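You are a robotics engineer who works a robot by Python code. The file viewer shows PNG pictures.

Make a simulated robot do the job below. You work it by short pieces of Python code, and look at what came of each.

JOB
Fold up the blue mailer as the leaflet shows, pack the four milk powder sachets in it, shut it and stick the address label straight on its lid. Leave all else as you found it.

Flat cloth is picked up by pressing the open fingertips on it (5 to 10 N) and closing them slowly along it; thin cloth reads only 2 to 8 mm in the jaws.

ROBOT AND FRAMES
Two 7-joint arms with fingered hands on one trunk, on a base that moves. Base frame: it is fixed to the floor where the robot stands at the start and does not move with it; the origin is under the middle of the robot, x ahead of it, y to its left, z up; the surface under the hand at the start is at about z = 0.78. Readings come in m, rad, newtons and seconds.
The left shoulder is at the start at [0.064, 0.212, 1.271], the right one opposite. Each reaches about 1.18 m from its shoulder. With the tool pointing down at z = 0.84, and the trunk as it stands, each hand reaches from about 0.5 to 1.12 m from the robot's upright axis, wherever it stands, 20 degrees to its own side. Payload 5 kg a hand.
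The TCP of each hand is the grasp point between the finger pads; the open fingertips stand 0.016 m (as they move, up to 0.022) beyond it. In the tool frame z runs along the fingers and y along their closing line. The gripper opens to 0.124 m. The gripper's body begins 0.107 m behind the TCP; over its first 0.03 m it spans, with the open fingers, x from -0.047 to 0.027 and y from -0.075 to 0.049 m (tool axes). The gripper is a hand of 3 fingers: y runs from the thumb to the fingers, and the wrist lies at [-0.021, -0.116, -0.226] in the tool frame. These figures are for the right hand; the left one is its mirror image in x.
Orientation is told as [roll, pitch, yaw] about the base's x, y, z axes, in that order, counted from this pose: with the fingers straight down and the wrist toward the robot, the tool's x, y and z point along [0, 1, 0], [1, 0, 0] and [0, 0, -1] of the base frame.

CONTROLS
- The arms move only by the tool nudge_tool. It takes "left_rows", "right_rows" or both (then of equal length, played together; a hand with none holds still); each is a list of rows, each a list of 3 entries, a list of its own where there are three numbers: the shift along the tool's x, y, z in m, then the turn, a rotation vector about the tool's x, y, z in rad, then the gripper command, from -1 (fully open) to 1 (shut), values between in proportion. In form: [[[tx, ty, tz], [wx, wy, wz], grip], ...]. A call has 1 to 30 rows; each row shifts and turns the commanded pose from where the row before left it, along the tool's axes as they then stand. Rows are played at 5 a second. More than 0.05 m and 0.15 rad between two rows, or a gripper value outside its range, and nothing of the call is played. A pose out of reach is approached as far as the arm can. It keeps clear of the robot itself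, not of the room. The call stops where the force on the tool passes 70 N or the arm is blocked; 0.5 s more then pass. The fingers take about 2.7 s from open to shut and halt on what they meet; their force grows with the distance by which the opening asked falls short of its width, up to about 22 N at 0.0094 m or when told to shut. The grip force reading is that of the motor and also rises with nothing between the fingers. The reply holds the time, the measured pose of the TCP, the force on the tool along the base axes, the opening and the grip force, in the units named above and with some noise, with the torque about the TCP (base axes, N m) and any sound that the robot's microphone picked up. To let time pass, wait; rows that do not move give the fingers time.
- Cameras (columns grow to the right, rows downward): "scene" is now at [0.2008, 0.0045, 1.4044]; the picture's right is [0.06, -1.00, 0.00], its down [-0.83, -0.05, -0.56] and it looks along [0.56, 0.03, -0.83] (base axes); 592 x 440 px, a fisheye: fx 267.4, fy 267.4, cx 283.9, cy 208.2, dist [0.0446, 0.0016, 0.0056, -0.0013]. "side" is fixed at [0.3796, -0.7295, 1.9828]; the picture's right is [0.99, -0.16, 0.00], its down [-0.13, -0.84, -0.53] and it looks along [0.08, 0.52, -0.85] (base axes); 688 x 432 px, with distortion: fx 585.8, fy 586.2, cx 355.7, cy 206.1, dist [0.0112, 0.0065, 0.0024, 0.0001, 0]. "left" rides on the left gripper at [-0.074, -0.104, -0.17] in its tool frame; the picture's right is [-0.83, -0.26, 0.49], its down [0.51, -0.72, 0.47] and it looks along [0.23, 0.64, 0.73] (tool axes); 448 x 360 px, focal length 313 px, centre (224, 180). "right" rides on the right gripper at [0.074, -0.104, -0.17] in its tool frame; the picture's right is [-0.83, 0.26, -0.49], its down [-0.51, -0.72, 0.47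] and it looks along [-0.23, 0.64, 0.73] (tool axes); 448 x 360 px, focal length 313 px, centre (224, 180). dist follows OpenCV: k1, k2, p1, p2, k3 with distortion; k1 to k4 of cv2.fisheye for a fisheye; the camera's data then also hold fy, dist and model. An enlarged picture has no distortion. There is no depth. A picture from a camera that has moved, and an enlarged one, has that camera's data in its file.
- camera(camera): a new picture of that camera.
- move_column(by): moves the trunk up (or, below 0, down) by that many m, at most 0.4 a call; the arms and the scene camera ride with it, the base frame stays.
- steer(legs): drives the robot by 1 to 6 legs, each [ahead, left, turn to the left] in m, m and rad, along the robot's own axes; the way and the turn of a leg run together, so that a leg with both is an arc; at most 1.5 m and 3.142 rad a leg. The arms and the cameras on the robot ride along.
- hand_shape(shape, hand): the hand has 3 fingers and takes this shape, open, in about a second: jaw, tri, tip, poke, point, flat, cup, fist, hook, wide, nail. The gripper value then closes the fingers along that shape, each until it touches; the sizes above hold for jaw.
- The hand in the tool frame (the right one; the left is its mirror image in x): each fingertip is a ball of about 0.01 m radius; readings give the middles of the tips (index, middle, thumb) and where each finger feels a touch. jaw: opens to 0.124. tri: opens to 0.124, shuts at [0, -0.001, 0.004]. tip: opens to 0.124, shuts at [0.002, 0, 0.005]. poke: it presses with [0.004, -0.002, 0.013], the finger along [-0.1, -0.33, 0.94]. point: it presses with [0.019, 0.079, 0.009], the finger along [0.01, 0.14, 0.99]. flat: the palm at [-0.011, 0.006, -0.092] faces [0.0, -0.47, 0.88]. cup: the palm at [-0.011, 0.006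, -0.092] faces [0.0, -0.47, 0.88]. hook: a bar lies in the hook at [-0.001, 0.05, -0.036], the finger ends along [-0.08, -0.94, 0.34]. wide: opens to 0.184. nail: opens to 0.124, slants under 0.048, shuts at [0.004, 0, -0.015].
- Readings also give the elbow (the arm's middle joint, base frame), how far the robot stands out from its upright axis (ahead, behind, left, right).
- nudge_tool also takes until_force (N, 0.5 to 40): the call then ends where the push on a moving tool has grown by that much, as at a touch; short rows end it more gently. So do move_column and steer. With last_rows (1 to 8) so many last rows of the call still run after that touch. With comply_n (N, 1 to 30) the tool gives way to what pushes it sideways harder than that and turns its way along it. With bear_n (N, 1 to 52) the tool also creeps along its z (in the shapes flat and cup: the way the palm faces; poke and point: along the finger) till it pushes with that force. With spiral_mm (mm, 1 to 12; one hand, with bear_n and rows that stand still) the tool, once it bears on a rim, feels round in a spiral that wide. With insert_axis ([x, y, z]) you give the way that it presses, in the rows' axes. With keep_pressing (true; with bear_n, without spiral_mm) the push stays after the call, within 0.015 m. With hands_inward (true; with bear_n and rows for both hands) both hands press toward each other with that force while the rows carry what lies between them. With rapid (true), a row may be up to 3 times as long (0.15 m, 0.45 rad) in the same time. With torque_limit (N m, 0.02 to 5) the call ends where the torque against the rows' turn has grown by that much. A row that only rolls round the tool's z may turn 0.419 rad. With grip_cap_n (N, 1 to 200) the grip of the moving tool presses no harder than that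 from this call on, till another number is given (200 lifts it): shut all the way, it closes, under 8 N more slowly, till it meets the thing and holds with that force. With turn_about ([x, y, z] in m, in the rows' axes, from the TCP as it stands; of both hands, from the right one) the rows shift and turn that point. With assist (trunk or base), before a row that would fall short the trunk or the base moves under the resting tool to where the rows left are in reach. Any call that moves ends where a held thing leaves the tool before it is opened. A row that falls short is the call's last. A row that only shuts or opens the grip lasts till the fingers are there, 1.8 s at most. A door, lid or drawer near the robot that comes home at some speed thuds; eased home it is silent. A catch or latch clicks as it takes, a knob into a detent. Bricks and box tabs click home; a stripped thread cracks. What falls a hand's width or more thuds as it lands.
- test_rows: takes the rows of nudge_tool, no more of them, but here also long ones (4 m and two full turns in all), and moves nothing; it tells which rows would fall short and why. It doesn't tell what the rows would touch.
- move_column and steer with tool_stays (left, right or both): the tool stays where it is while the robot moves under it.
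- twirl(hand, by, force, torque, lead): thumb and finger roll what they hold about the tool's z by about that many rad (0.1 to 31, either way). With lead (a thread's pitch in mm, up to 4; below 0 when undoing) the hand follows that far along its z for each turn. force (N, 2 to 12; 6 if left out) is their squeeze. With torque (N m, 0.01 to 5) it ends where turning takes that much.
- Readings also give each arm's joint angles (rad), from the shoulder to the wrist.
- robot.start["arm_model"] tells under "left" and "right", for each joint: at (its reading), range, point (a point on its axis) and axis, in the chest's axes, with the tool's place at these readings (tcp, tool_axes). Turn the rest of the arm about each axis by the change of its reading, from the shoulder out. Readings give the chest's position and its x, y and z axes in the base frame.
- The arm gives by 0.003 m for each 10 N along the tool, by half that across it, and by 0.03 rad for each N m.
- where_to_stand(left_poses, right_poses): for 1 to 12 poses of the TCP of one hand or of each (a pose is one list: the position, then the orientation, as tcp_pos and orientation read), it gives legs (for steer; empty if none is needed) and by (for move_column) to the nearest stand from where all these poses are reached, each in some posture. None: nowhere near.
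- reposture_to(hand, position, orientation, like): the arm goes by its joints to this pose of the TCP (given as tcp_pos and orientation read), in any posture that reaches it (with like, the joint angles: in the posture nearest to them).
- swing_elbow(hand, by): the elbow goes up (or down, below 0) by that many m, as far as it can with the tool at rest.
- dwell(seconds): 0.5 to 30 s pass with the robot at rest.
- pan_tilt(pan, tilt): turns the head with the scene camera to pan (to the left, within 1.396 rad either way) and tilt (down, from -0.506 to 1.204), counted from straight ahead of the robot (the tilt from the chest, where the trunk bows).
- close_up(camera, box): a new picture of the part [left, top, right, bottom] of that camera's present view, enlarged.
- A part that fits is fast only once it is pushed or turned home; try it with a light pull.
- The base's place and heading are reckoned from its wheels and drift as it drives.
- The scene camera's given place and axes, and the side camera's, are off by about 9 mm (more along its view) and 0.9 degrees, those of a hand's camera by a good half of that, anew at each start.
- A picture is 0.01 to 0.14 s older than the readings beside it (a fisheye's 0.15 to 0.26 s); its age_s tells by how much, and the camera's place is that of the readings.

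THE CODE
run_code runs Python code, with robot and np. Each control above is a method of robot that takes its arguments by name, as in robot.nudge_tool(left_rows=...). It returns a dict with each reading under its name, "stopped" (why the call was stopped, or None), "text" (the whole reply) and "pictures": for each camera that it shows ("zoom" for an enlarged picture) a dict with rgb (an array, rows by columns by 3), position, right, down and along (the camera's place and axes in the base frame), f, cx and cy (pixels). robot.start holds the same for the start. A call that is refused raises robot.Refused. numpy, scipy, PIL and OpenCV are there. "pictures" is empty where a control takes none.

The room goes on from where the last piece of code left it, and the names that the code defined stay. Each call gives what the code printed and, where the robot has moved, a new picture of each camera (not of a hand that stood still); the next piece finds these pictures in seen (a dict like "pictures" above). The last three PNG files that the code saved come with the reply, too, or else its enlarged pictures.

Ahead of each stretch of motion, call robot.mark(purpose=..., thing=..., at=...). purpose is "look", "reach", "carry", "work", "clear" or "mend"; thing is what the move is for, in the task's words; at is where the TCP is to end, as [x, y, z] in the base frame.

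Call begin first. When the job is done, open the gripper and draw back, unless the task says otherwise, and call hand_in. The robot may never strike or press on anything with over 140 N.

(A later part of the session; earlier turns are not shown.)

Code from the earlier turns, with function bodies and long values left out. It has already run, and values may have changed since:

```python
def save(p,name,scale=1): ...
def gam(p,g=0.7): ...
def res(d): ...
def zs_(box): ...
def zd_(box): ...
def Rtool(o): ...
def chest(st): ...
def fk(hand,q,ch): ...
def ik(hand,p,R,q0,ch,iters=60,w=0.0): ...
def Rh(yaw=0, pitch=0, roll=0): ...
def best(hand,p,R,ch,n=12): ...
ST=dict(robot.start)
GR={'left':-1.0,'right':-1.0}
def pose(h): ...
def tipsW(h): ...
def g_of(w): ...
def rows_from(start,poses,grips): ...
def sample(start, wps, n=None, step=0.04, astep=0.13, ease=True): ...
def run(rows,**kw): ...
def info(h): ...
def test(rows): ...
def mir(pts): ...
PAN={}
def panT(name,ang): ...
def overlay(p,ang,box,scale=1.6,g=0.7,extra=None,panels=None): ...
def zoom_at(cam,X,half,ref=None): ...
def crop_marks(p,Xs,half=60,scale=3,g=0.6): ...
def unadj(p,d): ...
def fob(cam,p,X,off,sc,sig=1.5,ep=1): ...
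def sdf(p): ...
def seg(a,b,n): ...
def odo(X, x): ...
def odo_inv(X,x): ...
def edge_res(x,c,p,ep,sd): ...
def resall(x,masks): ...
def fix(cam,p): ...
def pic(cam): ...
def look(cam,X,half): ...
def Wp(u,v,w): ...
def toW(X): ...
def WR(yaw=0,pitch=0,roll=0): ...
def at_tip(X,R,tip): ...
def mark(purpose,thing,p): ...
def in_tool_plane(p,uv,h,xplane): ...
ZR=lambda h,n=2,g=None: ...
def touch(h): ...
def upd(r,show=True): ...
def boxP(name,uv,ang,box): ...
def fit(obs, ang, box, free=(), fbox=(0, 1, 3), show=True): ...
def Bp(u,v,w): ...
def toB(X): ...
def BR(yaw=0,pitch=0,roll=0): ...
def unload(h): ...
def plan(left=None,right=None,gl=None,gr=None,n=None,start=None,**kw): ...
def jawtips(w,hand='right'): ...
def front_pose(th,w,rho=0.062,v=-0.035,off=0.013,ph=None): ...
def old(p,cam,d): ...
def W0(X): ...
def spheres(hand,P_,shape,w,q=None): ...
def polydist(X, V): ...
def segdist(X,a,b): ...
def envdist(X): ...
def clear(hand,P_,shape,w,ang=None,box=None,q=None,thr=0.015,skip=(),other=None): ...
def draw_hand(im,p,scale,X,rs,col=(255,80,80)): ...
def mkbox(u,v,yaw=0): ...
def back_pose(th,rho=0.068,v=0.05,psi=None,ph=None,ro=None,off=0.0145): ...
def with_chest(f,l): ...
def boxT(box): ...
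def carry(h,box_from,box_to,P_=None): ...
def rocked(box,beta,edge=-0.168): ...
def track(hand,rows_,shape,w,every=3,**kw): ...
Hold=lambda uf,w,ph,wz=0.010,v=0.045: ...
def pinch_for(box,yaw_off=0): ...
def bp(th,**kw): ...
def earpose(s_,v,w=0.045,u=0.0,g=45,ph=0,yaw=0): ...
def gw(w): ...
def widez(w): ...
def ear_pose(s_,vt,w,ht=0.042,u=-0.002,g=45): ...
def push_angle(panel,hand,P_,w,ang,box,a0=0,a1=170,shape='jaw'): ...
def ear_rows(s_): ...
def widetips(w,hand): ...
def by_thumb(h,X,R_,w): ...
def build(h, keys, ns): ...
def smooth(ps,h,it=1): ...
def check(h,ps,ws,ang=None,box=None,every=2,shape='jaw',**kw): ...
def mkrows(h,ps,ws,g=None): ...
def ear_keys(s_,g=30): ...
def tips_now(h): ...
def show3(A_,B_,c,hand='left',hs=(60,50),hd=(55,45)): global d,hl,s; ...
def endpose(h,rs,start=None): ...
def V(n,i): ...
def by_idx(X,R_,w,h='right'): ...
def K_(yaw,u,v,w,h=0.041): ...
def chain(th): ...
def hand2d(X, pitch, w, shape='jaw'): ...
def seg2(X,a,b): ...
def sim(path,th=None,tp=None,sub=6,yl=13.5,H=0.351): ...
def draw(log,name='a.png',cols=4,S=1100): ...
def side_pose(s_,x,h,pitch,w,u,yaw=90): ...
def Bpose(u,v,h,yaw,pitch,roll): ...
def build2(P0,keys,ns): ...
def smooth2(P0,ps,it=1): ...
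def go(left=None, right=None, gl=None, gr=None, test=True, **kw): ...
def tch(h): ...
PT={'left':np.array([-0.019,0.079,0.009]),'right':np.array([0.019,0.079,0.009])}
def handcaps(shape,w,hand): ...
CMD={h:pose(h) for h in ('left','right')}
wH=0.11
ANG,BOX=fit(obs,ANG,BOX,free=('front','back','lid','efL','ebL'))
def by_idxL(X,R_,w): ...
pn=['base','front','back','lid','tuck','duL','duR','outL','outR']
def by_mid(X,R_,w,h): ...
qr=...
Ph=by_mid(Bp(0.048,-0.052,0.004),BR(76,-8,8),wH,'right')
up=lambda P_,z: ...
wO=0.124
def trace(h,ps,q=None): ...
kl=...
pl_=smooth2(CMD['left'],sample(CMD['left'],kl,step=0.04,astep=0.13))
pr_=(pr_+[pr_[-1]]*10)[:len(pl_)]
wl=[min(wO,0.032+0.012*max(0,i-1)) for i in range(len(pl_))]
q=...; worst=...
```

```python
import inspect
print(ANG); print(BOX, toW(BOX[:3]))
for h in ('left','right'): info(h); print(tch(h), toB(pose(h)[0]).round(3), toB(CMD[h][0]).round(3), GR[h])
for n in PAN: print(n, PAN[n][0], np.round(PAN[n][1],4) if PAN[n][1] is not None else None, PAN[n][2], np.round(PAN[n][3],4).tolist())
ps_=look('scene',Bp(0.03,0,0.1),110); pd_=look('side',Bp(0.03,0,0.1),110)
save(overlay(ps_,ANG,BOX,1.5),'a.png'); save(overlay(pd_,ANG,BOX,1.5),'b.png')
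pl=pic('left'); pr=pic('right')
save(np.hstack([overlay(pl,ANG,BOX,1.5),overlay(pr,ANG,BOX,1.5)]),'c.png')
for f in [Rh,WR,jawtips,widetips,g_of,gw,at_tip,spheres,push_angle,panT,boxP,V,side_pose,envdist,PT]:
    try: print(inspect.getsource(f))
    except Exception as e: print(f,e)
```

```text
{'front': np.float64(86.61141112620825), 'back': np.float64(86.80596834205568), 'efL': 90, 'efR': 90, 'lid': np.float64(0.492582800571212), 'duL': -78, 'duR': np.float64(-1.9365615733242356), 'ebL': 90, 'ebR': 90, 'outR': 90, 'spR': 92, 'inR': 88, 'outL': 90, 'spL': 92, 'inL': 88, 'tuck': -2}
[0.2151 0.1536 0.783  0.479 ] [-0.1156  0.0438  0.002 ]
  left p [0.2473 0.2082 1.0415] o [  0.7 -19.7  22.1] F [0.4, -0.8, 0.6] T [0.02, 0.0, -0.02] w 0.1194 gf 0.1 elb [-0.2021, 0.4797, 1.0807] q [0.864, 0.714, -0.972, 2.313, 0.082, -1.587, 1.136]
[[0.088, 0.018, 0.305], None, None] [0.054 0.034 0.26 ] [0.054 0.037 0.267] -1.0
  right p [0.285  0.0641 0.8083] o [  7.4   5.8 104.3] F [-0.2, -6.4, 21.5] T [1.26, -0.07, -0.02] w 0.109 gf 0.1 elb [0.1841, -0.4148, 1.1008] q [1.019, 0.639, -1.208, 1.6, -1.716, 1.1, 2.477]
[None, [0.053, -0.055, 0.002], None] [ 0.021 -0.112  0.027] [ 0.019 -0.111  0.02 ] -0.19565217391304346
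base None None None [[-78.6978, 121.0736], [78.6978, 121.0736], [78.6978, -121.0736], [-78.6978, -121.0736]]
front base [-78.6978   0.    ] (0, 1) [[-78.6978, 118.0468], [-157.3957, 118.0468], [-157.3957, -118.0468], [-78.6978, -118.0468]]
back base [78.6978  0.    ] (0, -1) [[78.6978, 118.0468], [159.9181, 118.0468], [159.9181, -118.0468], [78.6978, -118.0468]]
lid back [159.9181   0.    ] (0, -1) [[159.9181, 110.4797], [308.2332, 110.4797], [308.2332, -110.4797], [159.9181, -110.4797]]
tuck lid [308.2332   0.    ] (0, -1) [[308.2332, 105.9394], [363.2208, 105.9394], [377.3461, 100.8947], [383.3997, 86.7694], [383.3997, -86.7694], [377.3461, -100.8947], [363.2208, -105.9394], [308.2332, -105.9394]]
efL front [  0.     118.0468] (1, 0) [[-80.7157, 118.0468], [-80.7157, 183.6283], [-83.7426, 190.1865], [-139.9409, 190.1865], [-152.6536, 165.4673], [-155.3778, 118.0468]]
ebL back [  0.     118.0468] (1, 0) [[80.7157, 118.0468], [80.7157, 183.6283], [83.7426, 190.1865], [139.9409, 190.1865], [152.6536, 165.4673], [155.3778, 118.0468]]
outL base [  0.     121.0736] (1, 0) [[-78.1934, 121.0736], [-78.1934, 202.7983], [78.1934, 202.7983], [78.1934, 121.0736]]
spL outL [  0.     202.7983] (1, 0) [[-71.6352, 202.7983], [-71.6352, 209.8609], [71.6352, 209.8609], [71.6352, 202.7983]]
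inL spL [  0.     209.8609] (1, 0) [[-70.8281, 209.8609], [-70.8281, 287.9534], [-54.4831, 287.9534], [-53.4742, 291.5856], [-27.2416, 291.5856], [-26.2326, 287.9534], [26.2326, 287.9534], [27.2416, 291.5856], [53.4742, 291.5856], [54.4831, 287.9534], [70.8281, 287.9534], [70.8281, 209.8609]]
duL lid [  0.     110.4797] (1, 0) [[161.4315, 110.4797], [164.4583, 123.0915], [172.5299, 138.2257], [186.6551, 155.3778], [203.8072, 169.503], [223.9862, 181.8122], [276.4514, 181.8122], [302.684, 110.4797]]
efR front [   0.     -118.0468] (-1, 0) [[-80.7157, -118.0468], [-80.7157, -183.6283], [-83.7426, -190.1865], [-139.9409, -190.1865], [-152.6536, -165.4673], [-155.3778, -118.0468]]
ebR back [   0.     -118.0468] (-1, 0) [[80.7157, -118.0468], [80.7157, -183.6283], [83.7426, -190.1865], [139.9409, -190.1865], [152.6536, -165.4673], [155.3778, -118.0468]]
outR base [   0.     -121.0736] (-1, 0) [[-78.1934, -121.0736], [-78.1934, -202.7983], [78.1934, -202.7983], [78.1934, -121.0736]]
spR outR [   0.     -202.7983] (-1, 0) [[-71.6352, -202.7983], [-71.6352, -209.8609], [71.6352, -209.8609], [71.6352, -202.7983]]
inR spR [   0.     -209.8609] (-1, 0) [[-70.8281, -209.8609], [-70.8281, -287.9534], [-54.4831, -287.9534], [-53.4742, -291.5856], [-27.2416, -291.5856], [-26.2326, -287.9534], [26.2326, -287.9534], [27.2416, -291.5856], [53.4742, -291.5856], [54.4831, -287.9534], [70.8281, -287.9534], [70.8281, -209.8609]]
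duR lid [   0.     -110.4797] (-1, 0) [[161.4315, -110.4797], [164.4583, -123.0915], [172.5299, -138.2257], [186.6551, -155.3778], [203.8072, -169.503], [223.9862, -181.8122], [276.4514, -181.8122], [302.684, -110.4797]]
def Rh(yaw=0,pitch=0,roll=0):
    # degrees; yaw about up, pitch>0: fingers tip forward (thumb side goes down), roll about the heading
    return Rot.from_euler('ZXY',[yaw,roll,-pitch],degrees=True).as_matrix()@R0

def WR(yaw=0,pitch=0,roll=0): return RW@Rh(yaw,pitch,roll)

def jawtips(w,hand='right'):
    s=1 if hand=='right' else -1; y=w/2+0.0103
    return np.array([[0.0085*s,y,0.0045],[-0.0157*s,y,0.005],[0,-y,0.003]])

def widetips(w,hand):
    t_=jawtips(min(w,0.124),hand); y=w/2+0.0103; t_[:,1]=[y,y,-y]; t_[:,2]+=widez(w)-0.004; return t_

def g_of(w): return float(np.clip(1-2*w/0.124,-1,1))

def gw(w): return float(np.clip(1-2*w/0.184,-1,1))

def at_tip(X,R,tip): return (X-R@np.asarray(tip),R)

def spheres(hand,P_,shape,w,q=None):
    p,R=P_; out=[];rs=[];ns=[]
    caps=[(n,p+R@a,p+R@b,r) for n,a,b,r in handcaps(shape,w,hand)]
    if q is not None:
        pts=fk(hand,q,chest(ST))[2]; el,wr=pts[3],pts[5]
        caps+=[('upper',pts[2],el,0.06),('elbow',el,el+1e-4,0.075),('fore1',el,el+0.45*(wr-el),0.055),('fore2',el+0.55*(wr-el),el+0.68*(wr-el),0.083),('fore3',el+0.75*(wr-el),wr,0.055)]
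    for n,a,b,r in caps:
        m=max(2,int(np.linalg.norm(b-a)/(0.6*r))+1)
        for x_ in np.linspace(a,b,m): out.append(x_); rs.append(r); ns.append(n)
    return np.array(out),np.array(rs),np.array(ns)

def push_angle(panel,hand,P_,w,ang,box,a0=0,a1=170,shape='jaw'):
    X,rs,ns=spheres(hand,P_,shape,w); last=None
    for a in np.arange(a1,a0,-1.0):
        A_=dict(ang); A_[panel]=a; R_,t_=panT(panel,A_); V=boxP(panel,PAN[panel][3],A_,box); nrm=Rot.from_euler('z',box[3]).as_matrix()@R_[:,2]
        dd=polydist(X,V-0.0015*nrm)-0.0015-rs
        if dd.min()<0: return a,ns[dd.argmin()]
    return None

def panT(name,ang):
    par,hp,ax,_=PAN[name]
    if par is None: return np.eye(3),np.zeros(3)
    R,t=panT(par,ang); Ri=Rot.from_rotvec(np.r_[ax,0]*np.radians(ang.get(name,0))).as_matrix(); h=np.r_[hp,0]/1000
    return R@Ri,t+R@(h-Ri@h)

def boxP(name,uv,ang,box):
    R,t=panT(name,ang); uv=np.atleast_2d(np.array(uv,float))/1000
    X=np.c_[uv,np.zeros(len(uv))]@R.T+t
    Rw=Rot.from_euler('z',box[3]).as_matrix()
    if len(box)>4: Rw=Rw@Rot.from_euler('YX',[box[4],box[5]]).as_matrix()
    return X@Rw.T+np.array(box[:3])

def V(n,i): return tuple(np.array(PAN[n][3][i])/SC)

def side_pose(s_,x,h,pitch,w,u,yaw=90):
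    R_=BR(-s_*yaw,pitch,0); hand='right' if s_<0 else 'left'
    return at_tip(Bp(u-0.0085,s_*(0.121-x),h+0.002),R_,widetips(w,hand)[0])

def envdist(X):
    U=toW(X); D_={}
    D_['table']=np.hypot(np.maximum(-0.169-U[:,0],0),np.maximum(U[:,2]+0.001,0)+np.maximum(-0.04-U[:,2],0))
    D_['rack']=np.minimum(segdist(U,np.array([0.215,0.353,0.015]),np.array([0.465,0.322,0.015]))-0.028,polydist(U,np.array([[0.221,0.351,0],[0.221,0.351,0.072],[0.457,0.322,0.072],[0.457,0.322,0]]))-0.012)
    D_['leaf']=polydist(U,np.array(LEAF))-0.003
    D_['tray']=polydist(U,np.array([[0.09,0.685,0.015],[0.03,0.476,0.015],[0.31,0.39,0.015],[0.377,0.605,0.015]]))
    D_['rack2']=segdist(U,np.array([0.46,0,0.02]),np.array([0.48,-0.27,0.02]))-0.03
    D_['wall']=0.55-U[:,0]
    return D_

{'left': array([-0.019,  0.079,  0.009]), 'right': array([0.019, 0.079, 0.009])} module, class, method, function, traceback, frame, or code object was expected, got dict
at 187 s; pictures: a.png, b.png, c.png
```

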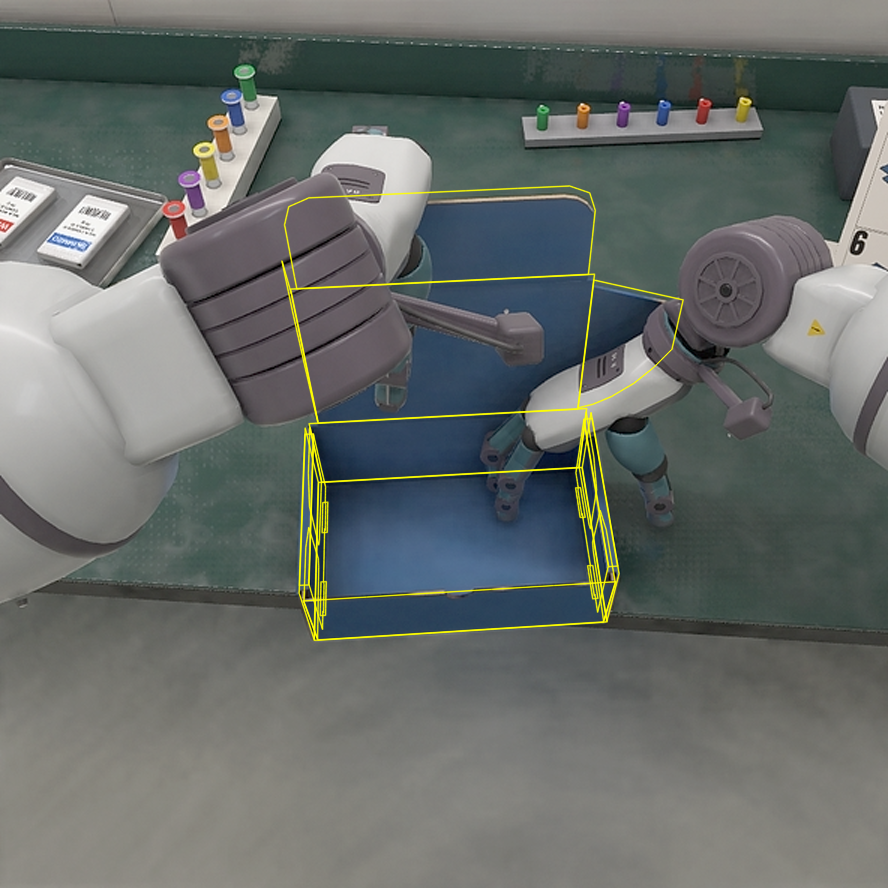

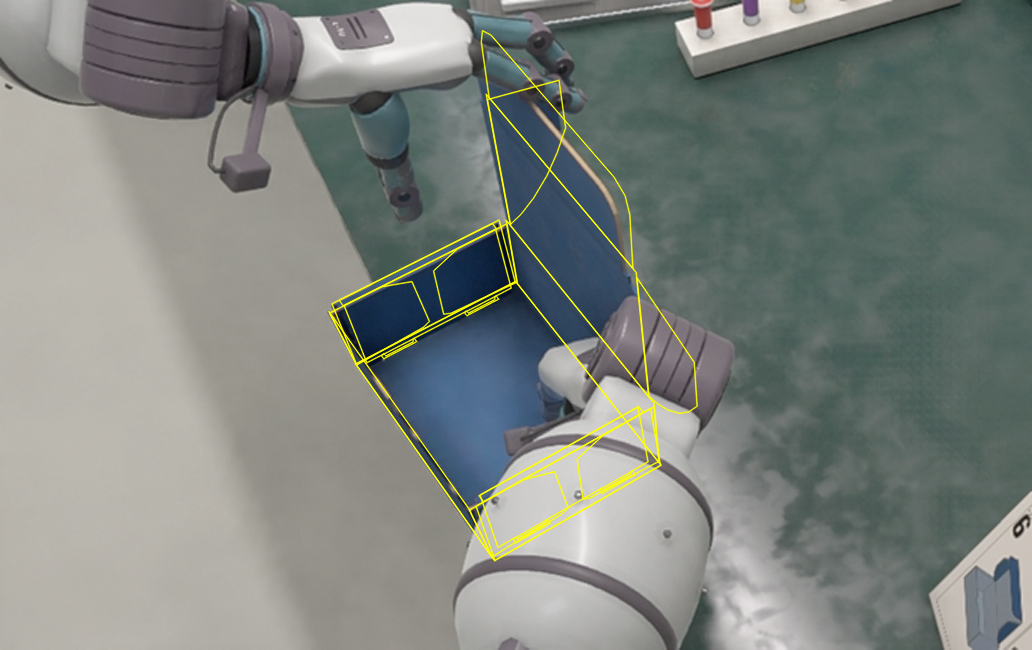

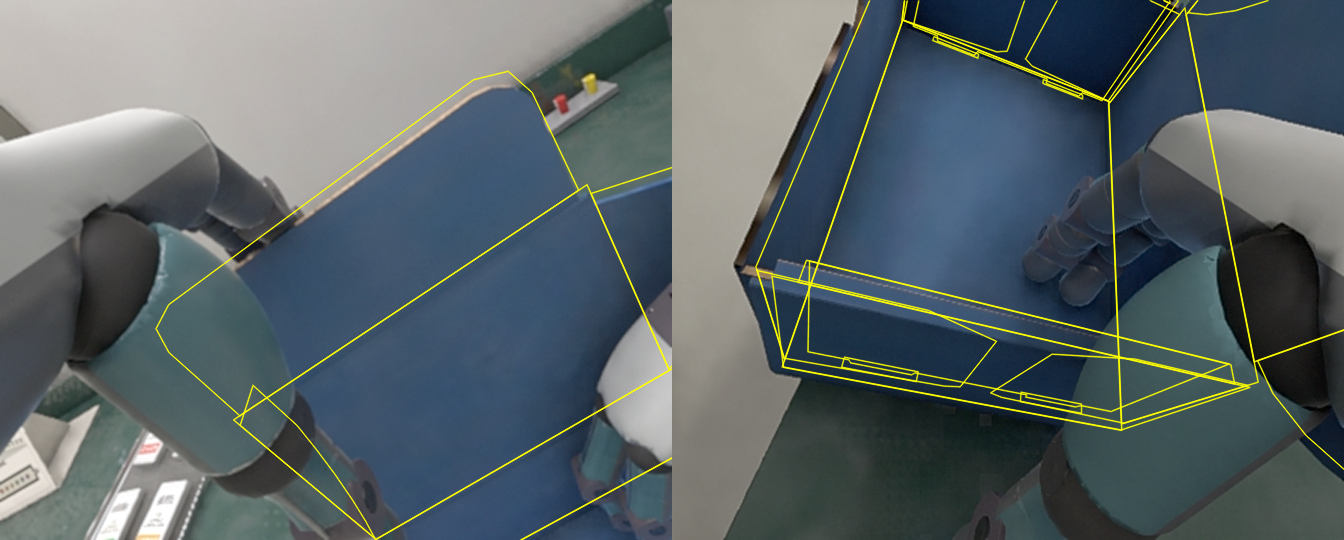

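```python
wL=0.12
keys=[by_idxL(Bp(u,0.02,h+0.004),BR(-5,p,0),wL) for u,h,p in [(0.078,0.283,22),(0.05,0.278,24),(0.033,0.266,26),(0.023,0.251,28),(0.02,0.232,30)]]
ps=smooth2(CMD['left'],build2(CMD['left'],keys,[3,2,2,2,2]))
em,dq,Q=trace('left',ps); print(em,dq); print(Q.round(2))
oth=spheres('right',pose('right'),'wide',0.11,ST['right_joint angles'])
for P_ in ps:
    for lid in (0,):
        A_=dict(ANG); A_['lid']=7
        print(toB(P_[0]+P_[1]@jawtips(wL,'left')[0]).round(3), push_angle('tuck','left',P_,wL,A_,BOX,-5,150), clear('left',P_,'jaw',wL,None,None,None,other=oth))
print(push_angle('lid','right',pose('right'),0.11,ANG,BOX,-20,60,'wide'))
for a in range(0,20,2):
    A_=dict(ANG); A_['lid']=a; print(a,clear('right',pose('right'),'wide',0.11,A_,BOX,ST['right_joint angles'],thr=0.02))
```

```text
9.89866746416348e-07 0.051651785542129694
[[ 0.85  0.72 -0.97  2.35  0.05 -1.6   1.16]
 [ 0.83  0.73 -0.99  2.38  0.02 -1.61  1.17]
 [ 0.82  0.73 -1.    2.41 -0.01 -1.63  1.18]
 [ 0.8   0.73 -1.02  2.44 -0.06 -1.64  1.19]
 [ 0.77  0.74 -1.05  2.46 -0.11 -1.64  1.2 ]
 [ 0.75  0.74 -1.07  2.47 -0.16 -1.64  1.22]
 [ 0.73  0.74 -1.09  2.48 -0.21 -1.63  1.23]
 [ 0.71  0.75 -1.11  2.48 -0.26 -1.62  1.24]
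 [ 0.69  0.75 -1.13  2.47 -0.31 -1.6   1.26]
 [ 0.67  0.76 -1.15  2.46 -0.36 -1.58  1.28]
 [ 0.65  0.76 -1.17  2.44 -0.41 -1.55  1.3 ]]
[0.106 0.021 0.287] None []
[0.092 0.021 0.287] (np.float64(-3.0), np.str_('idx1')) []
[0.078 0.02  0.286] (np.float64(8.0), np.str_('idx1')) []
[0.064 0.02  0.285] (np.float64(20.0), np.str_('idx0')) []
[0.051 0.02  0.281] (np.float64(34.0), np.str_('idx0')) []
[0.042 0.02  0.276] (np.float64(45.0), np.str_('idx0')) []
[0.034 0.02  0.27 ] (np.float64(56.0), np.str_('idx0')) []
[0.028 0.02  0.263] (np.float64(65.0), np.str_('idx0')) []
[0.024 0.02  0.255] (np.float64(75.0), np.str_('idx0')) []
[0.022 0.02  0.246] (np.float64(85.0), np.str_('mid0')) []
[0.02  0.02  0.236] (np.float64(96.0), np.str_('mid0')) []
(np.float64(60.0), np.str_('mid2'))
0 ['table/mid0 4', 'base/mid0 1', 'back/mid2 5', 'lid/palm0 4', 'duR/wr0 3']
2 ['table/mid0 4', 'base/mid0 1', 'back/mid2 5', 'lid/palm0 3', 'duR/wr0 -1']
4 ['table/mid0 4', 'base/mid0 1', 'back/mid2 5', 'lid/palm0 1', 'duR/wr0 -5']
6 ['table/mid0 4', 'base/mid0 1', 'back/mid2 5', 'lid/palm0 -1', 'duR/wr0 -9']
8 ['table/mid0 4', 'base/mid0 1', 'back/mid2 5', 'lid/palm0 -2', 'duR/wr0 -14']
10 ['table/mid0 4', 'base/mid0 1', 'back/mid2 5', 'lid/palm0 -4', 'duR/wr0 -18']
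12 ['table/mid0 4', 'base/mid0 1', 'back/mid2 5', 'lid/palm0 -6', 'duR/wr0 -22']
14 ['table/mid0 4', 'base/mid0 1', 'back/mid2 5', 'lid/palm0 -9', 'duR/wr0 -26']
16 ['table/mid0 4', 'base/mid0 1', 'back/mid2 5', 'lid/palm0 -11', 'duR/wr0 -30']
18 ['table/mid0 4', 'base/mid0 1', 'back/mid2 5', 'lid/palm0 -13', 'duR/wr0 -34']
at 187 s; pictures: none, as the robot has not moved
```

```python
mark('work','tuck flap of the mailer',ps[-1][0])
r=go(left=ps[:7]); info('right'); print(tch('left'),tch('right'))
pl=pic('left'); pd_=look('side',Bp(0.03,0,0.12),110); ps_=look('scene',Bp(0.03,0,0.1),110)
A_=dict(ANG); A_.update(lid=7,tuck=55)
save(overlay(pd_,A_,BOX,1.5,panels=['lid','tuck','base']),'a.png'); save(overlay(pl,A_,BOX,1.8,panels=['lid','tuck','base']),'b.png'); save(overlay(ps_,A_,BOX,1.5,panels=['lid','tuck','base']),'c.png')
```

```text
t=188.8 stopped: None []
  left p [0.1735 0.1683 1.0203] o [  0.5 -26.1  22.3] F [1.3, 2.0, 3.3] T [-0.1, -0.06, 0.06] w 0.1183 gf 0.1 elb [-0.2477, 0.4701, 1.0515] q [0.73, 0.738, -1.1, 2.466, -0.229, -1.63, 1.227]
  right p [0.2833 0.0641 0.8077] o [  6.3   5.6 104.1] F [-3.8, -7.8, 20.2] T [1.59, -0.81, -0.12] w 0.1099 gf 0.1 elb [0.1831, -0.4186, 1.1024] q [1.014, 0.646, -1.208, 1.616, -1.735, 1.084, 2.484]
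[[-0.001, 0.018, 0.283], None, None] [None, [0.055, -0.052, 0.003], None]
at 189 s; pictures: scene, left, side, a.png, b.png, c.png
```

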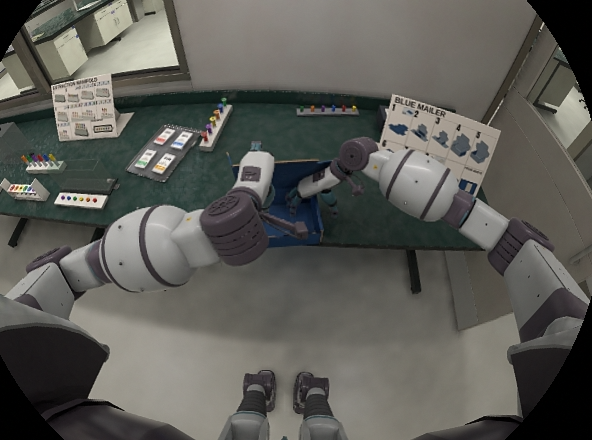

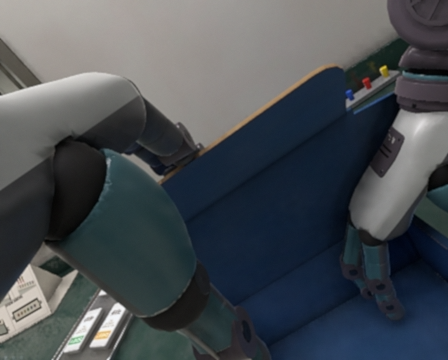

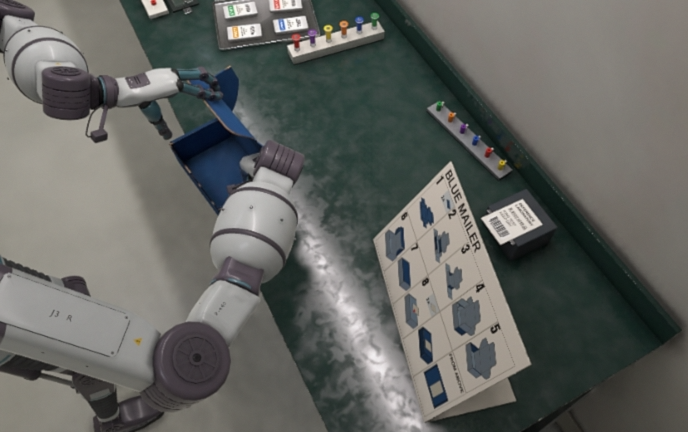

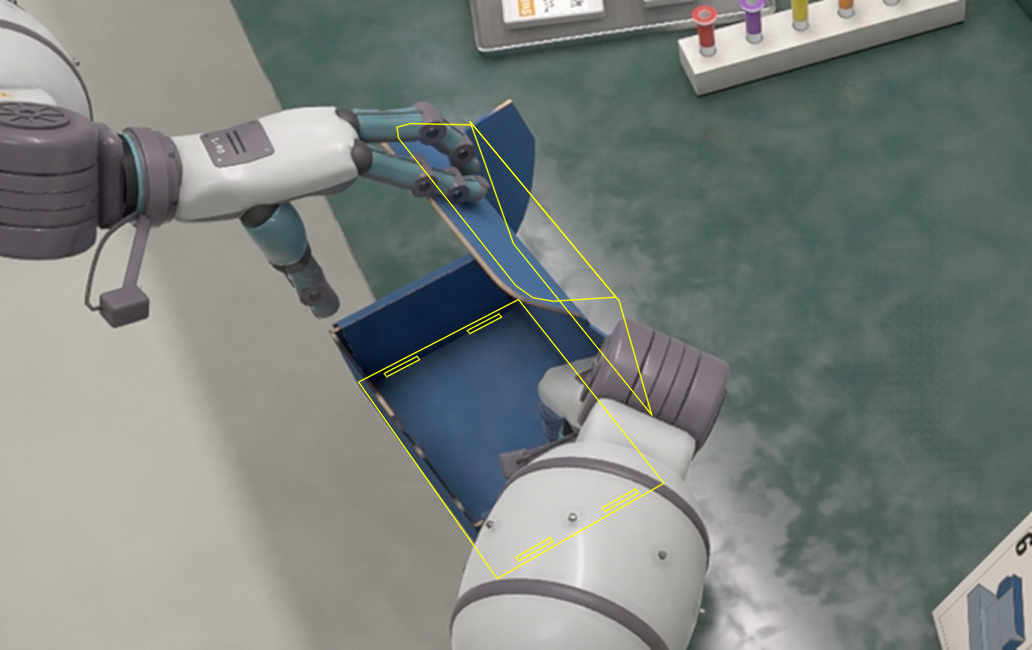

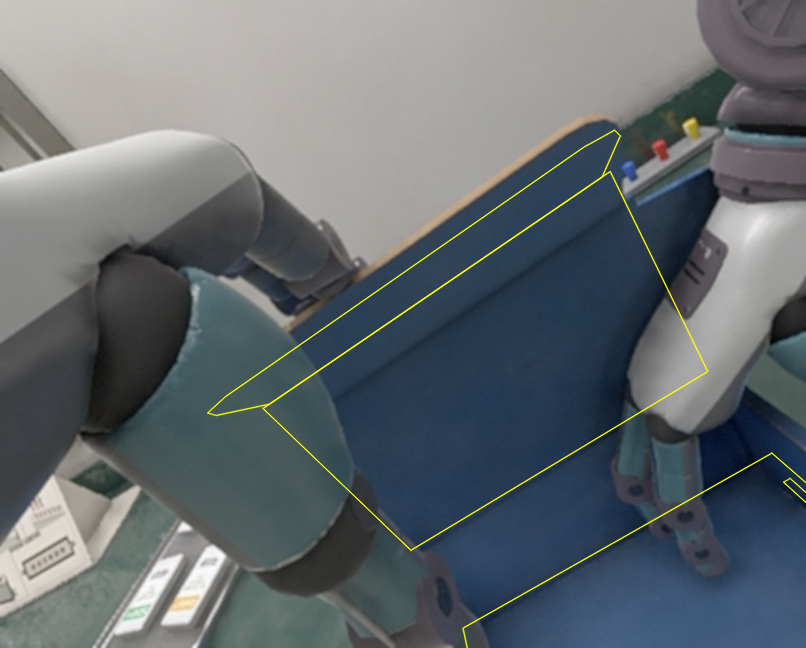

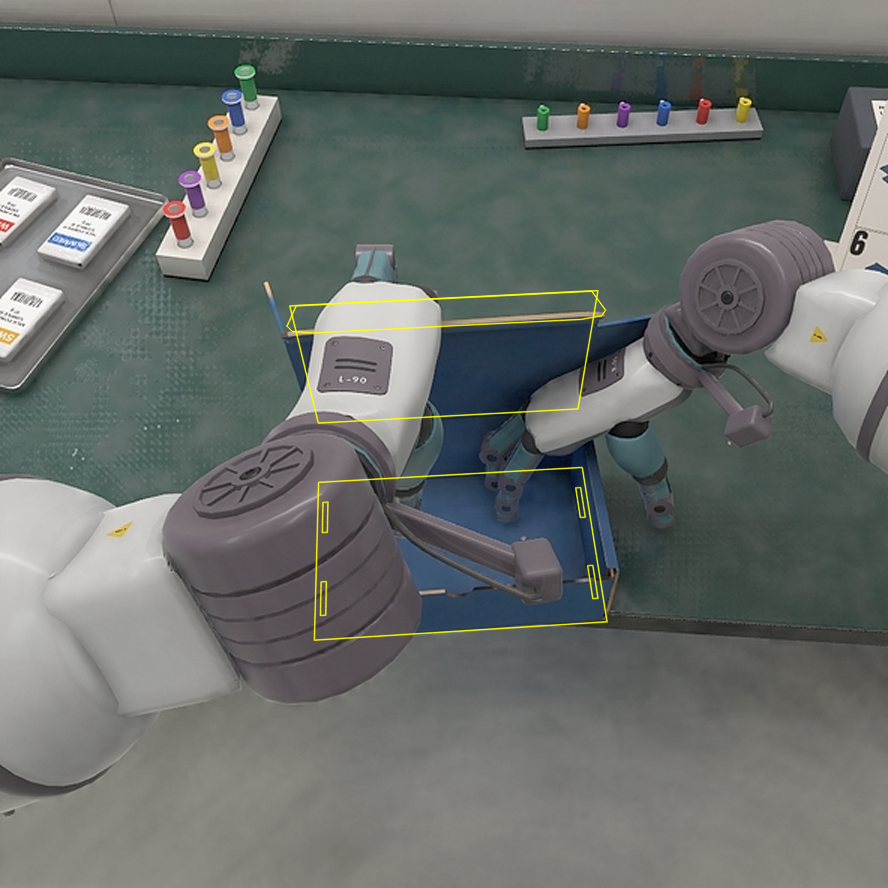

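```python
pl=pic('left'); pd_=look('side',Bp(0.04,0,0.2),70); ps_=look('scene',Bp(0.04,0,0.2),70); pr=pic('right')
save(gam(pd_,0.7),'a.png',1.5); save(np.hstack([gam(pl,0.6),gam(pr,0.6)]),'b.png',1.8); save(gam(ps_,0.7),'c.png',1.5)
print(pd_['rgb'].shape, ps_['rgb'].shape)
```

```text
(433, 688, 3) (592, 592, 3)
at 189 s; pictures: a.png, b.png, c.png
```

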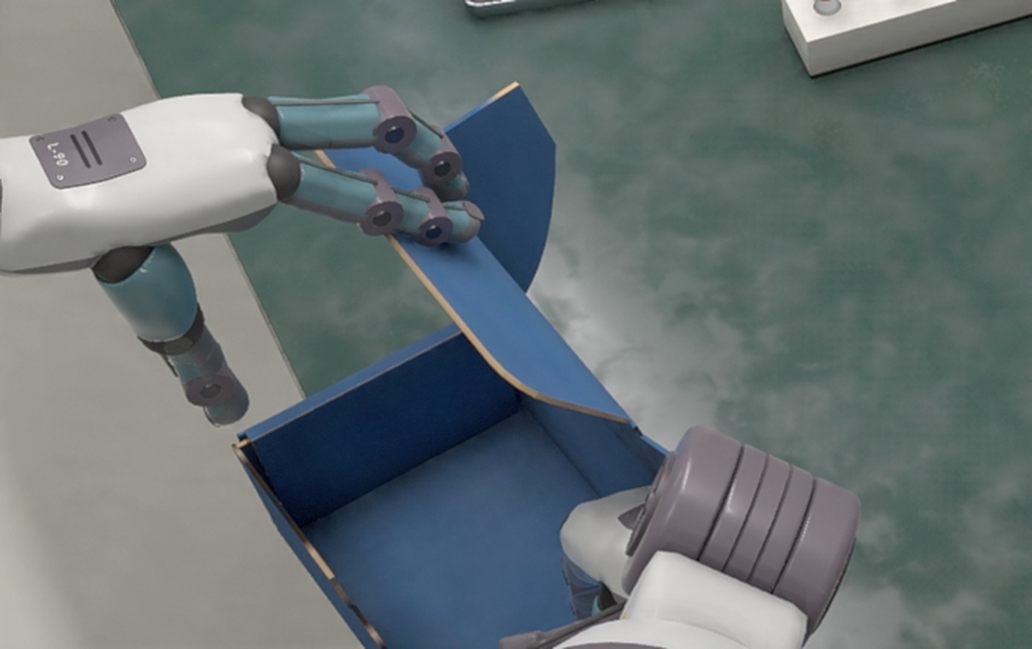

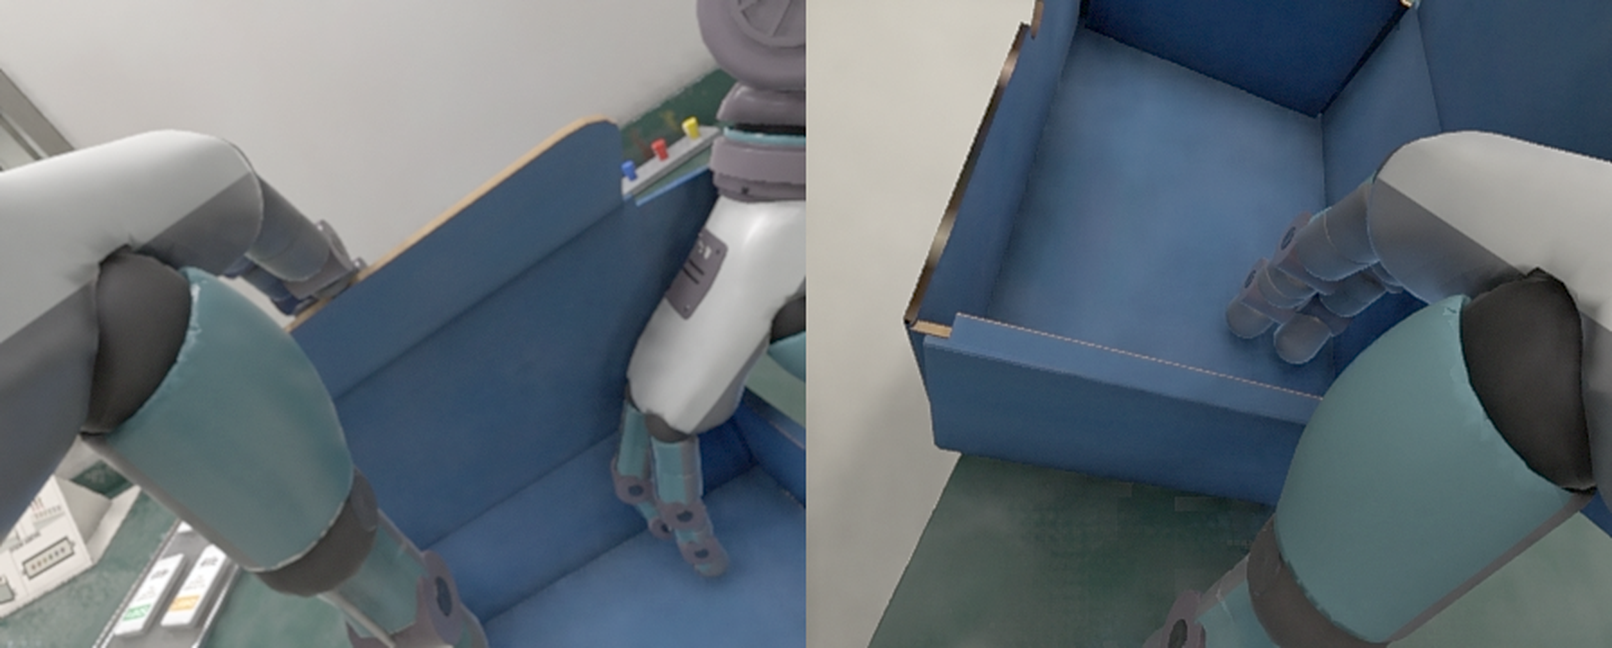

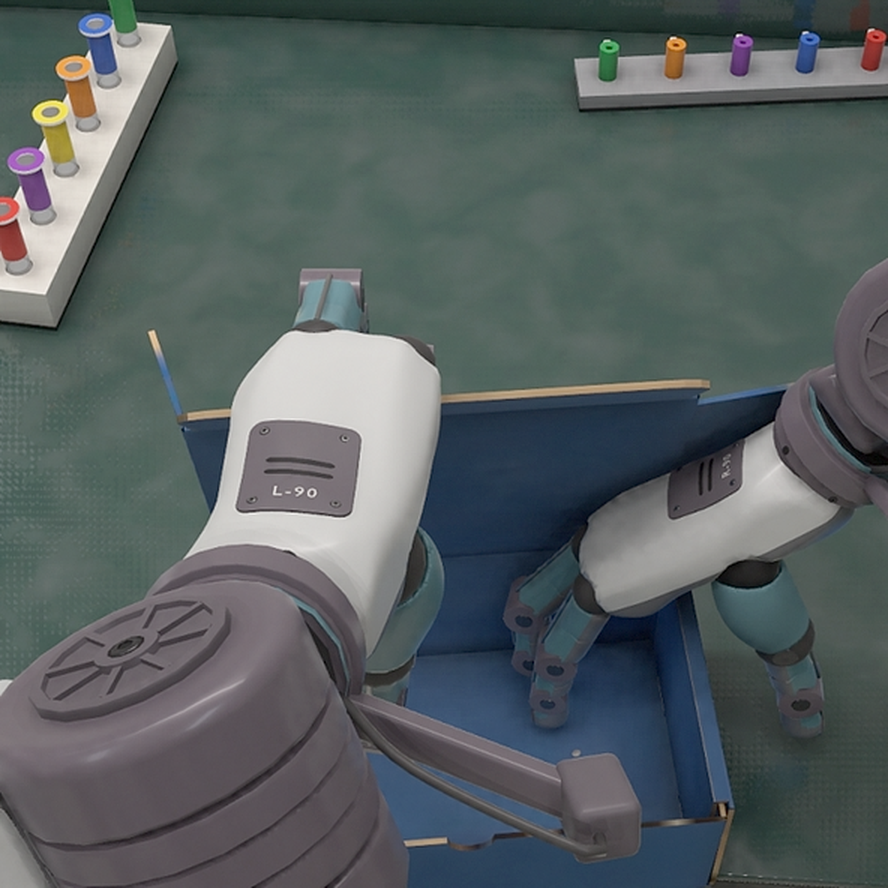

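```python
obs=[(pd_,1.5,'duL',V('duL',6),(517,85)),(pd_,1.5,'duL',V('duL',5),(555,145)),(pd_,1.5,'tuck',V('tuck',7),(632,423)),(pd_,1.5,'tuck',V('tuck',5),(525,392)),(pd_,1.5,'tuck',V('tuck',4),(503,372)),(pd_,1.5,'front',V('front',1),(234,447)),
(ps_,1.5,'duL',V('duL',6),(151,333)),(ps_,1.5,'duR',V('duR',7),(700,400)),(ps_,1.5,'front',V('front',2),(727,818)),(ps_,1.5,'base',V('base',3),(718,880)),
(pr,1.8,'front',V('front',2),(102,320)),(pr,1.8,'base',V('base',3),(130,447)),(pl,1.8,'duR',V('duR',7),(637,205)),(pl,1.8,'tuck',V('tuck',4),(585,119))]
A_=dict(ANG); A_.update(lid=15,tuck=25)
A1,B1=fit(obs,A_,BOX,free=('lid','tuck','duL','back'))
A2,B2=fit(obs,A_,np.r_[BOX,0,0],free=('lid','tuck','duL','back'),fbox=(0,1,2,3,4,5))
save(overlay(pd_,A1,B1,1.5),'a.png'); save(overlay(pl,A1,B1,1.8),'b.png'); save(overlay(ps_,A1,B1,1.5),'c.png')
print(toB(boxP('tuck',[[308.2,20],[383.4,20]],A1,B1)).round(3))
```

```text
res [[-1, -3], [-1, -3], [4, -1], [-2, -1], [-7, -3], [-2, 2], [3, -1], [2, 1], [5, 3], [0, 7], [3, 4], [0, -4], [3, -7], [-2, 1]]
box W [-0.1163  0.0434  0.002 ] yaw 8.6 [] {'front': 86.6, 'back': 86.5, 'efL': 90.0, 'efR': 90.0, 'lid': 18.0, 'duL': -74.6, 'duR': -1.9, 'ebL': 90.0, 'ebR': 90.0, 'outR': 90.0, 'spR': 92.0, 'inR': 88.0, 'outL': 90.0, 'spL': 92.0, 'inL': 88.0, 'tuck': 28.0}
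res [[0, -2], [0, -1], [5, 0], [0, 0], [-5, -3], [-1, 1], [2, 1], [2, 1], [6, 1], [0, 7], [5, 2], [-1, -5], [3, -6], [-2, 4]]
box W [-0.1167  0.0433  0.0018] yaw 8.6 [ 0.7 -0.1] {'front': 86.6, 'back': 86.9, 'efL': 90.0, 'efR': 90.0, 'lid': 18.0, 'duL': -74.1, 'duR': -1.9, 'ebL': 90.0, 'ebR': 90.0, 'outR': 90.0, 'spR': 92.0, 'inR': 88.0, 'outL': 90.0, 'spL': 92.0, 'inL': 88.0, 'tuck': 28.1}
[[ 0.045  0.021  0.227]
 [-0.006  0.02   0.282]]
at 189 s; pictures: a.png, b.png, c.png
```

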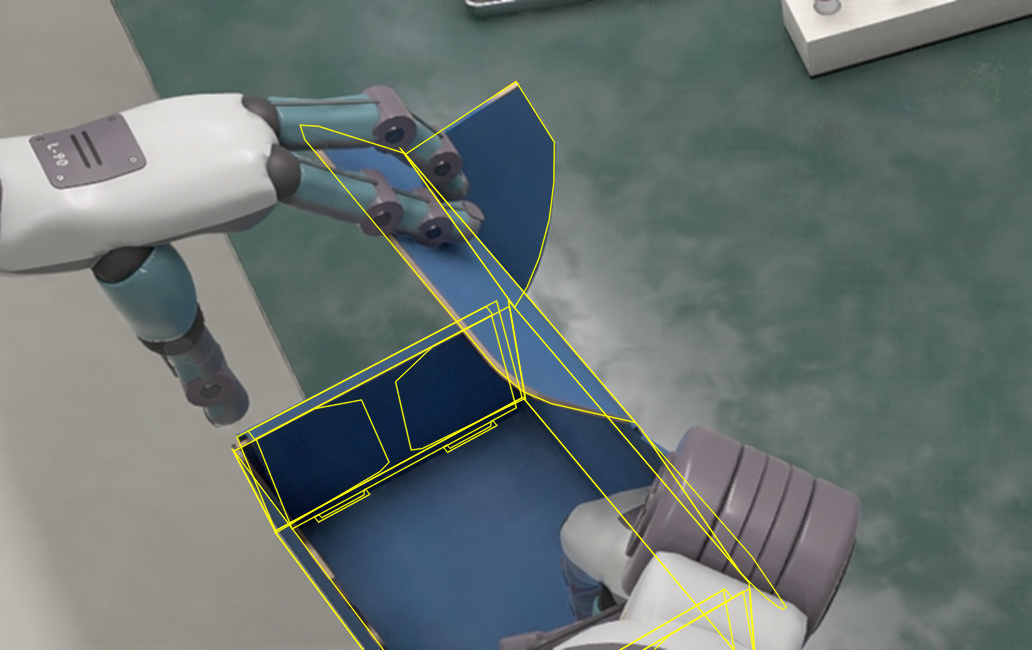

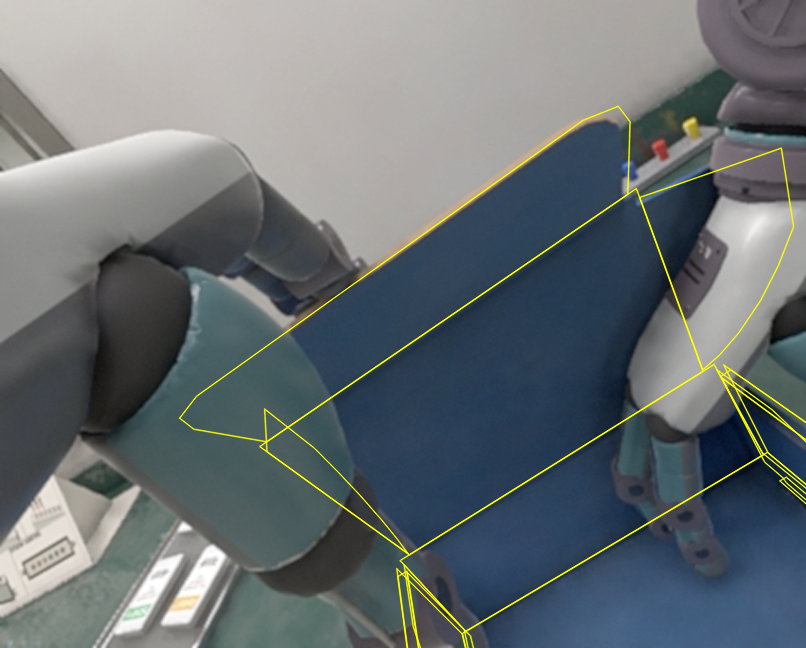

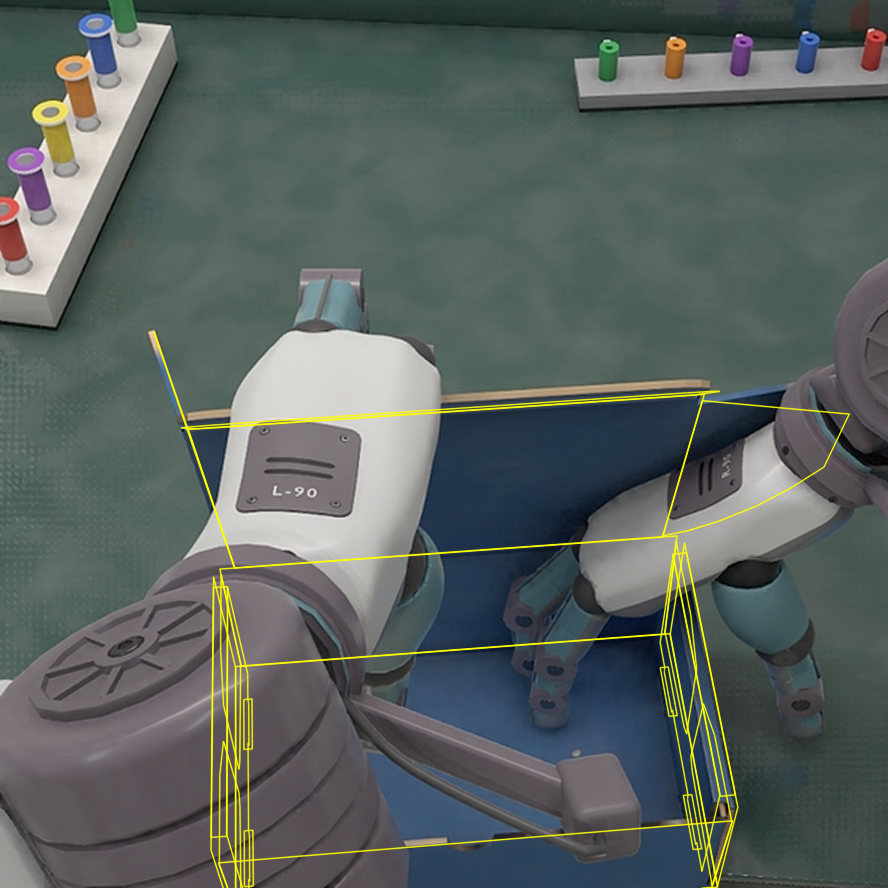

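```python
BOX=B1.copy(); ANG.update({k_:A1[k_] for k_ in ('lid','tuck','duL','back')}); ANG['duR']=-15
print(toB(tips_now('left')[0]) if False else '', [toB(t).round(3) for t in (pose('left')[0]+jawtips(0.118,'left')@pose('left')[1].T)])
print(push_angle('tuck','left',pose('left'),0.118,ANG,BOX,-5,150))
keys=[by_idxL(Bp(u,0.018,h+0.002),BR(-6,p,0),wL) for u,h,p in [(0.008,0.265,20),(-0.003,0.248,18),(-0.005,0.234,18),(-0.005,0.222,18)]]
ps=smooth2(CMD['left'],build2(CMD['left'],keys,[2,2,2,2]))
em,dq,Q=trace('left',ps); print(em,dq); print(Q.round(2))
oth=spheres('right',pose('right'),'wide',0.11,ST['right_joint angles'])
for P_ in ps:
    out=[]
    for lid in (18,12):
        A_=dict(ANG); A_['lid']=lid; out.append(push_angle('tuck','left',P_,wL,A_,BOX,-5,150))
    print(toB(P_[0]+P_[1]@jawtips(wL,'left')[0]).round(3),out, clear('left',P_,'jaw',wL,None,None,None,other=oth))
A_=dict(ANG); A_['tuck']=100; print(clear('right',pose('right'),'wide',0.11,A_,BOX,ST['right_joint angles'],thr=0.03))
```

```text
[array([0.034, 0.017, 0.266]), array([0.037, 0.042, 0.265]), array([-0.089,  0.04 ,  0.206])]
(np.float64(22.0), np.str_('idx0'))
0.011610482629802868 0.06861462066240284
[[ 0.73  0.72 -1.07  2.49 -0.16 -1.69  1.21]
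 [ 0.71  0.69 -1.04  2.49 -0.12 -1.73  1.17]
 [ 0.69  0.67 -1.02  2.49 -0.12 -1.74  1.15]
 [ 0.66  0.66 -1.01  2.49 -0.12 -1.74  1.14]
 [ 0.63  0.66 -1.    2.49 -0.14 -1.73  1.13]
 [ 0.61  0.66 -0.99  2.49 -0.16 -1.71  1.13]
 [ 0.59  0.67 -0.99  2.49 -0.17 -1.7   1.13]
 [ 0.58  0.68 -1.    2.49 -0.18 -1.68  1.14]]
[0.022 0.019 0.268] [(np.float64(32.0), np.str_('idx0')), (np.float64(51.0), np.str_('idx0'))] []
[0.01  0.018 0.265] [(np.float64(43.0), np.str_('idx0')), (np.float64(59.0), np.str_('idx0'))] []
[0.003 0.018 0.259] [(np.float64(54.0), np.str_('idx0')), (np.float64(67.0), np.str_('idx0'))] []
[-0.002  0.018  0.25 ] [(np.float64(63.0), np.str_('idx0')), (np.float64(75.0), np.str_('mid0'))] []
[-0.004  0.018  0.243] [(np.float64(72.0), np.str_('mid0')), (np.float64(82.0), np.str_('mid0'))] []
[-0.005  0.018  0.236] [(np.float64(80.0), np.str_('mid0')), (np.float64(88.0), np.str_('mid0'))] []
[-0.005  0.018  0.23 ] [(np.float64(88.0), np.str_('mid0')), (np.float64(93.0), np.str_('mid0'))] []
[-0.005  0.018  0.224] [(np.float64(95.0), np.str_('mid0')), (np.float64(99.0), np.str_('mid0'))] []
['table/mid0 4', 'base/mid0 1', 'back/mid2 7', 'lid/palm0 -7', 'tuck/palm0 24', 'outR/th2 23', 'spR/th2 24', 'duR/wr0 -11']
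at 189 s; pictures: none, as the robot has not moved
```

```python
keys=[by_idxL(Bp(u,0.014,h+0.002),BR(y,p,0),wL) for u,h,p,y in [(0.008,0.264,29,-1),(-0.003,0.247,32,1),(-0.005,0.233,34,2),(-0.005,0.221,35,2)]]
ps=smooth2(CMD['left'],build2(CMD['left'],keys,[2,2,2,2]))
em,dq,Q=trace('left',ps); print(em,dq); print(Q.round(2))
for P_ in ps:
    out=[]
    for lid in (18,12):
        A_=dict(ANG); A_['lid']=lid; out.append(push_angle('tuck','left',P_,wL,A_,BOX,-5,150))
    print(toB(P_[0]+P_[1]@jawtips(wL,'left')[0]).round(3),out, clear('left',P_,'jaw',wL,ANG,BOX,None,other=oth,skip=('tuck',)))
```

```text
0.0001718395232774872 0.09369941045269375
[[ 0.71  0.7  -1.13  2.48 -0.31 -1.7   1.24]
 [ 0.69  0.67 -1.17  2.48 -0.41 -1.75  1.25]
 [ 0.67  0.65 -1.2   2.47 -0.49 -1.76  1.27]
 [ 0.65  0.65 -1.23  2.45 -0.55 -1.76  1.29]
 [ 0.64  0.64 -1.25  2.43 -0.6  -1.76  1.31]
 [ 0.63  0.64 -1.26  2.42 -0.63 -1.75  1.32]
 [ 0.62  0.64 -1.27  2.4  -0.65 -1.74  1.34]
 [ 0.62  0.65 -1.28  2.39 -0.67 -1.73  1.35]]
[0.022 0.017 0.268] [(np.float64(32.0), np.str_('idx0')), (np.float64(52.0), np.str_('idx0'))] []
[0.01  0.015 0.264] [(np.float64(44.0), np.str_('idx0')), (np.float64(60.0), np.str_('mid0'))] []
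[0.003 0.014 0.258] [(np.float64(55.0), np.str_('mid0')), (np.float64(68.0), np.str_('mid0'))] []
[-0.002  0.014  0.249] [(np.float64(65.0), np.str_('mid0')), (np.float64(76.0), np.str_('mid0'))] []
[-0.004  0.014  0.242] [(np.float64(73.0), np.str_('mid0')), (np.float64(82.0), np.str_('mid0'))] []
[-0.005  0.014  0.235] [(np.float64(81.0), np.str_('mid0')), (np.float64(88.0), np.str_('mid0'))] []
[-0.005  0.014  0.229] [(np.float64(88.0), np.str_('mid0')), (np.float64(94.0), np.str_('mid0'))] []
[-0.005  0.014  0.223] [(np.float64(94.0), np.str_('mid0')), (np.float64(99.0), np.str_('mid0'))] []
at 189 s; pictures: none, as the robot has not moved
```

```python
mark('work','tuck flap of the mailer',ps[-1][0])
r=go(left=ps); info('right'); print(tch('left'),tch('right'))
pl=pic('left'); pd_=look('side',Bp(0.04,0,0.18),75); ps_=look('scene',Bp(0.04,0,0.18),75); pr=pic('right')
A_=dict(ANG); A_.update(lid=18,tuck=94)
save(overlay(pd_,A_,BOX,1.5,panels=['lid','tuck','base','duL']),'a.png'); save(overlay(pl,A_,BOX,1.8,panels=['lid','tuck','base','duR']),'b.png'); save(overlay(ps_,A_,BOX,1.5,panels=['lid','tuck','base','duL']),'c.png')
```

```text
t=191.1 stopped: None []
  left p [0.1482 0.1384 0.9626] o [  0.6 -35.4  30.5] F [-1.0, 0.4, 5.5] T [0.18, -0.3, -0.01] w 0.1224 gf 0.1 elb [-0.263, 0.4227, 1.0026] q [0.613, 0.644, -1.288, 2.377, -0.688, -1.723, 1.351]
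  right p [0.2851 0.0659 0.8071] o [  5.7   5.6 103.9] F [-0.1, -3.5, 17.5] T [1.57, -0.81, -0.26] w 0.1103 gf 0.1 elb [0.1805, -0.4197, 1.1014] q [1.012, 0.646, -1.21, 1.618, -1.742, 1.077, 2.485]
[[-0.005, 0.013, 0.208], [0.005, 0.035, 0.213], None] [None, [0.056, -0.05, 0.003], None]
at 191 s; pictures: scene, left, side, a.png, b.png, c.png
```

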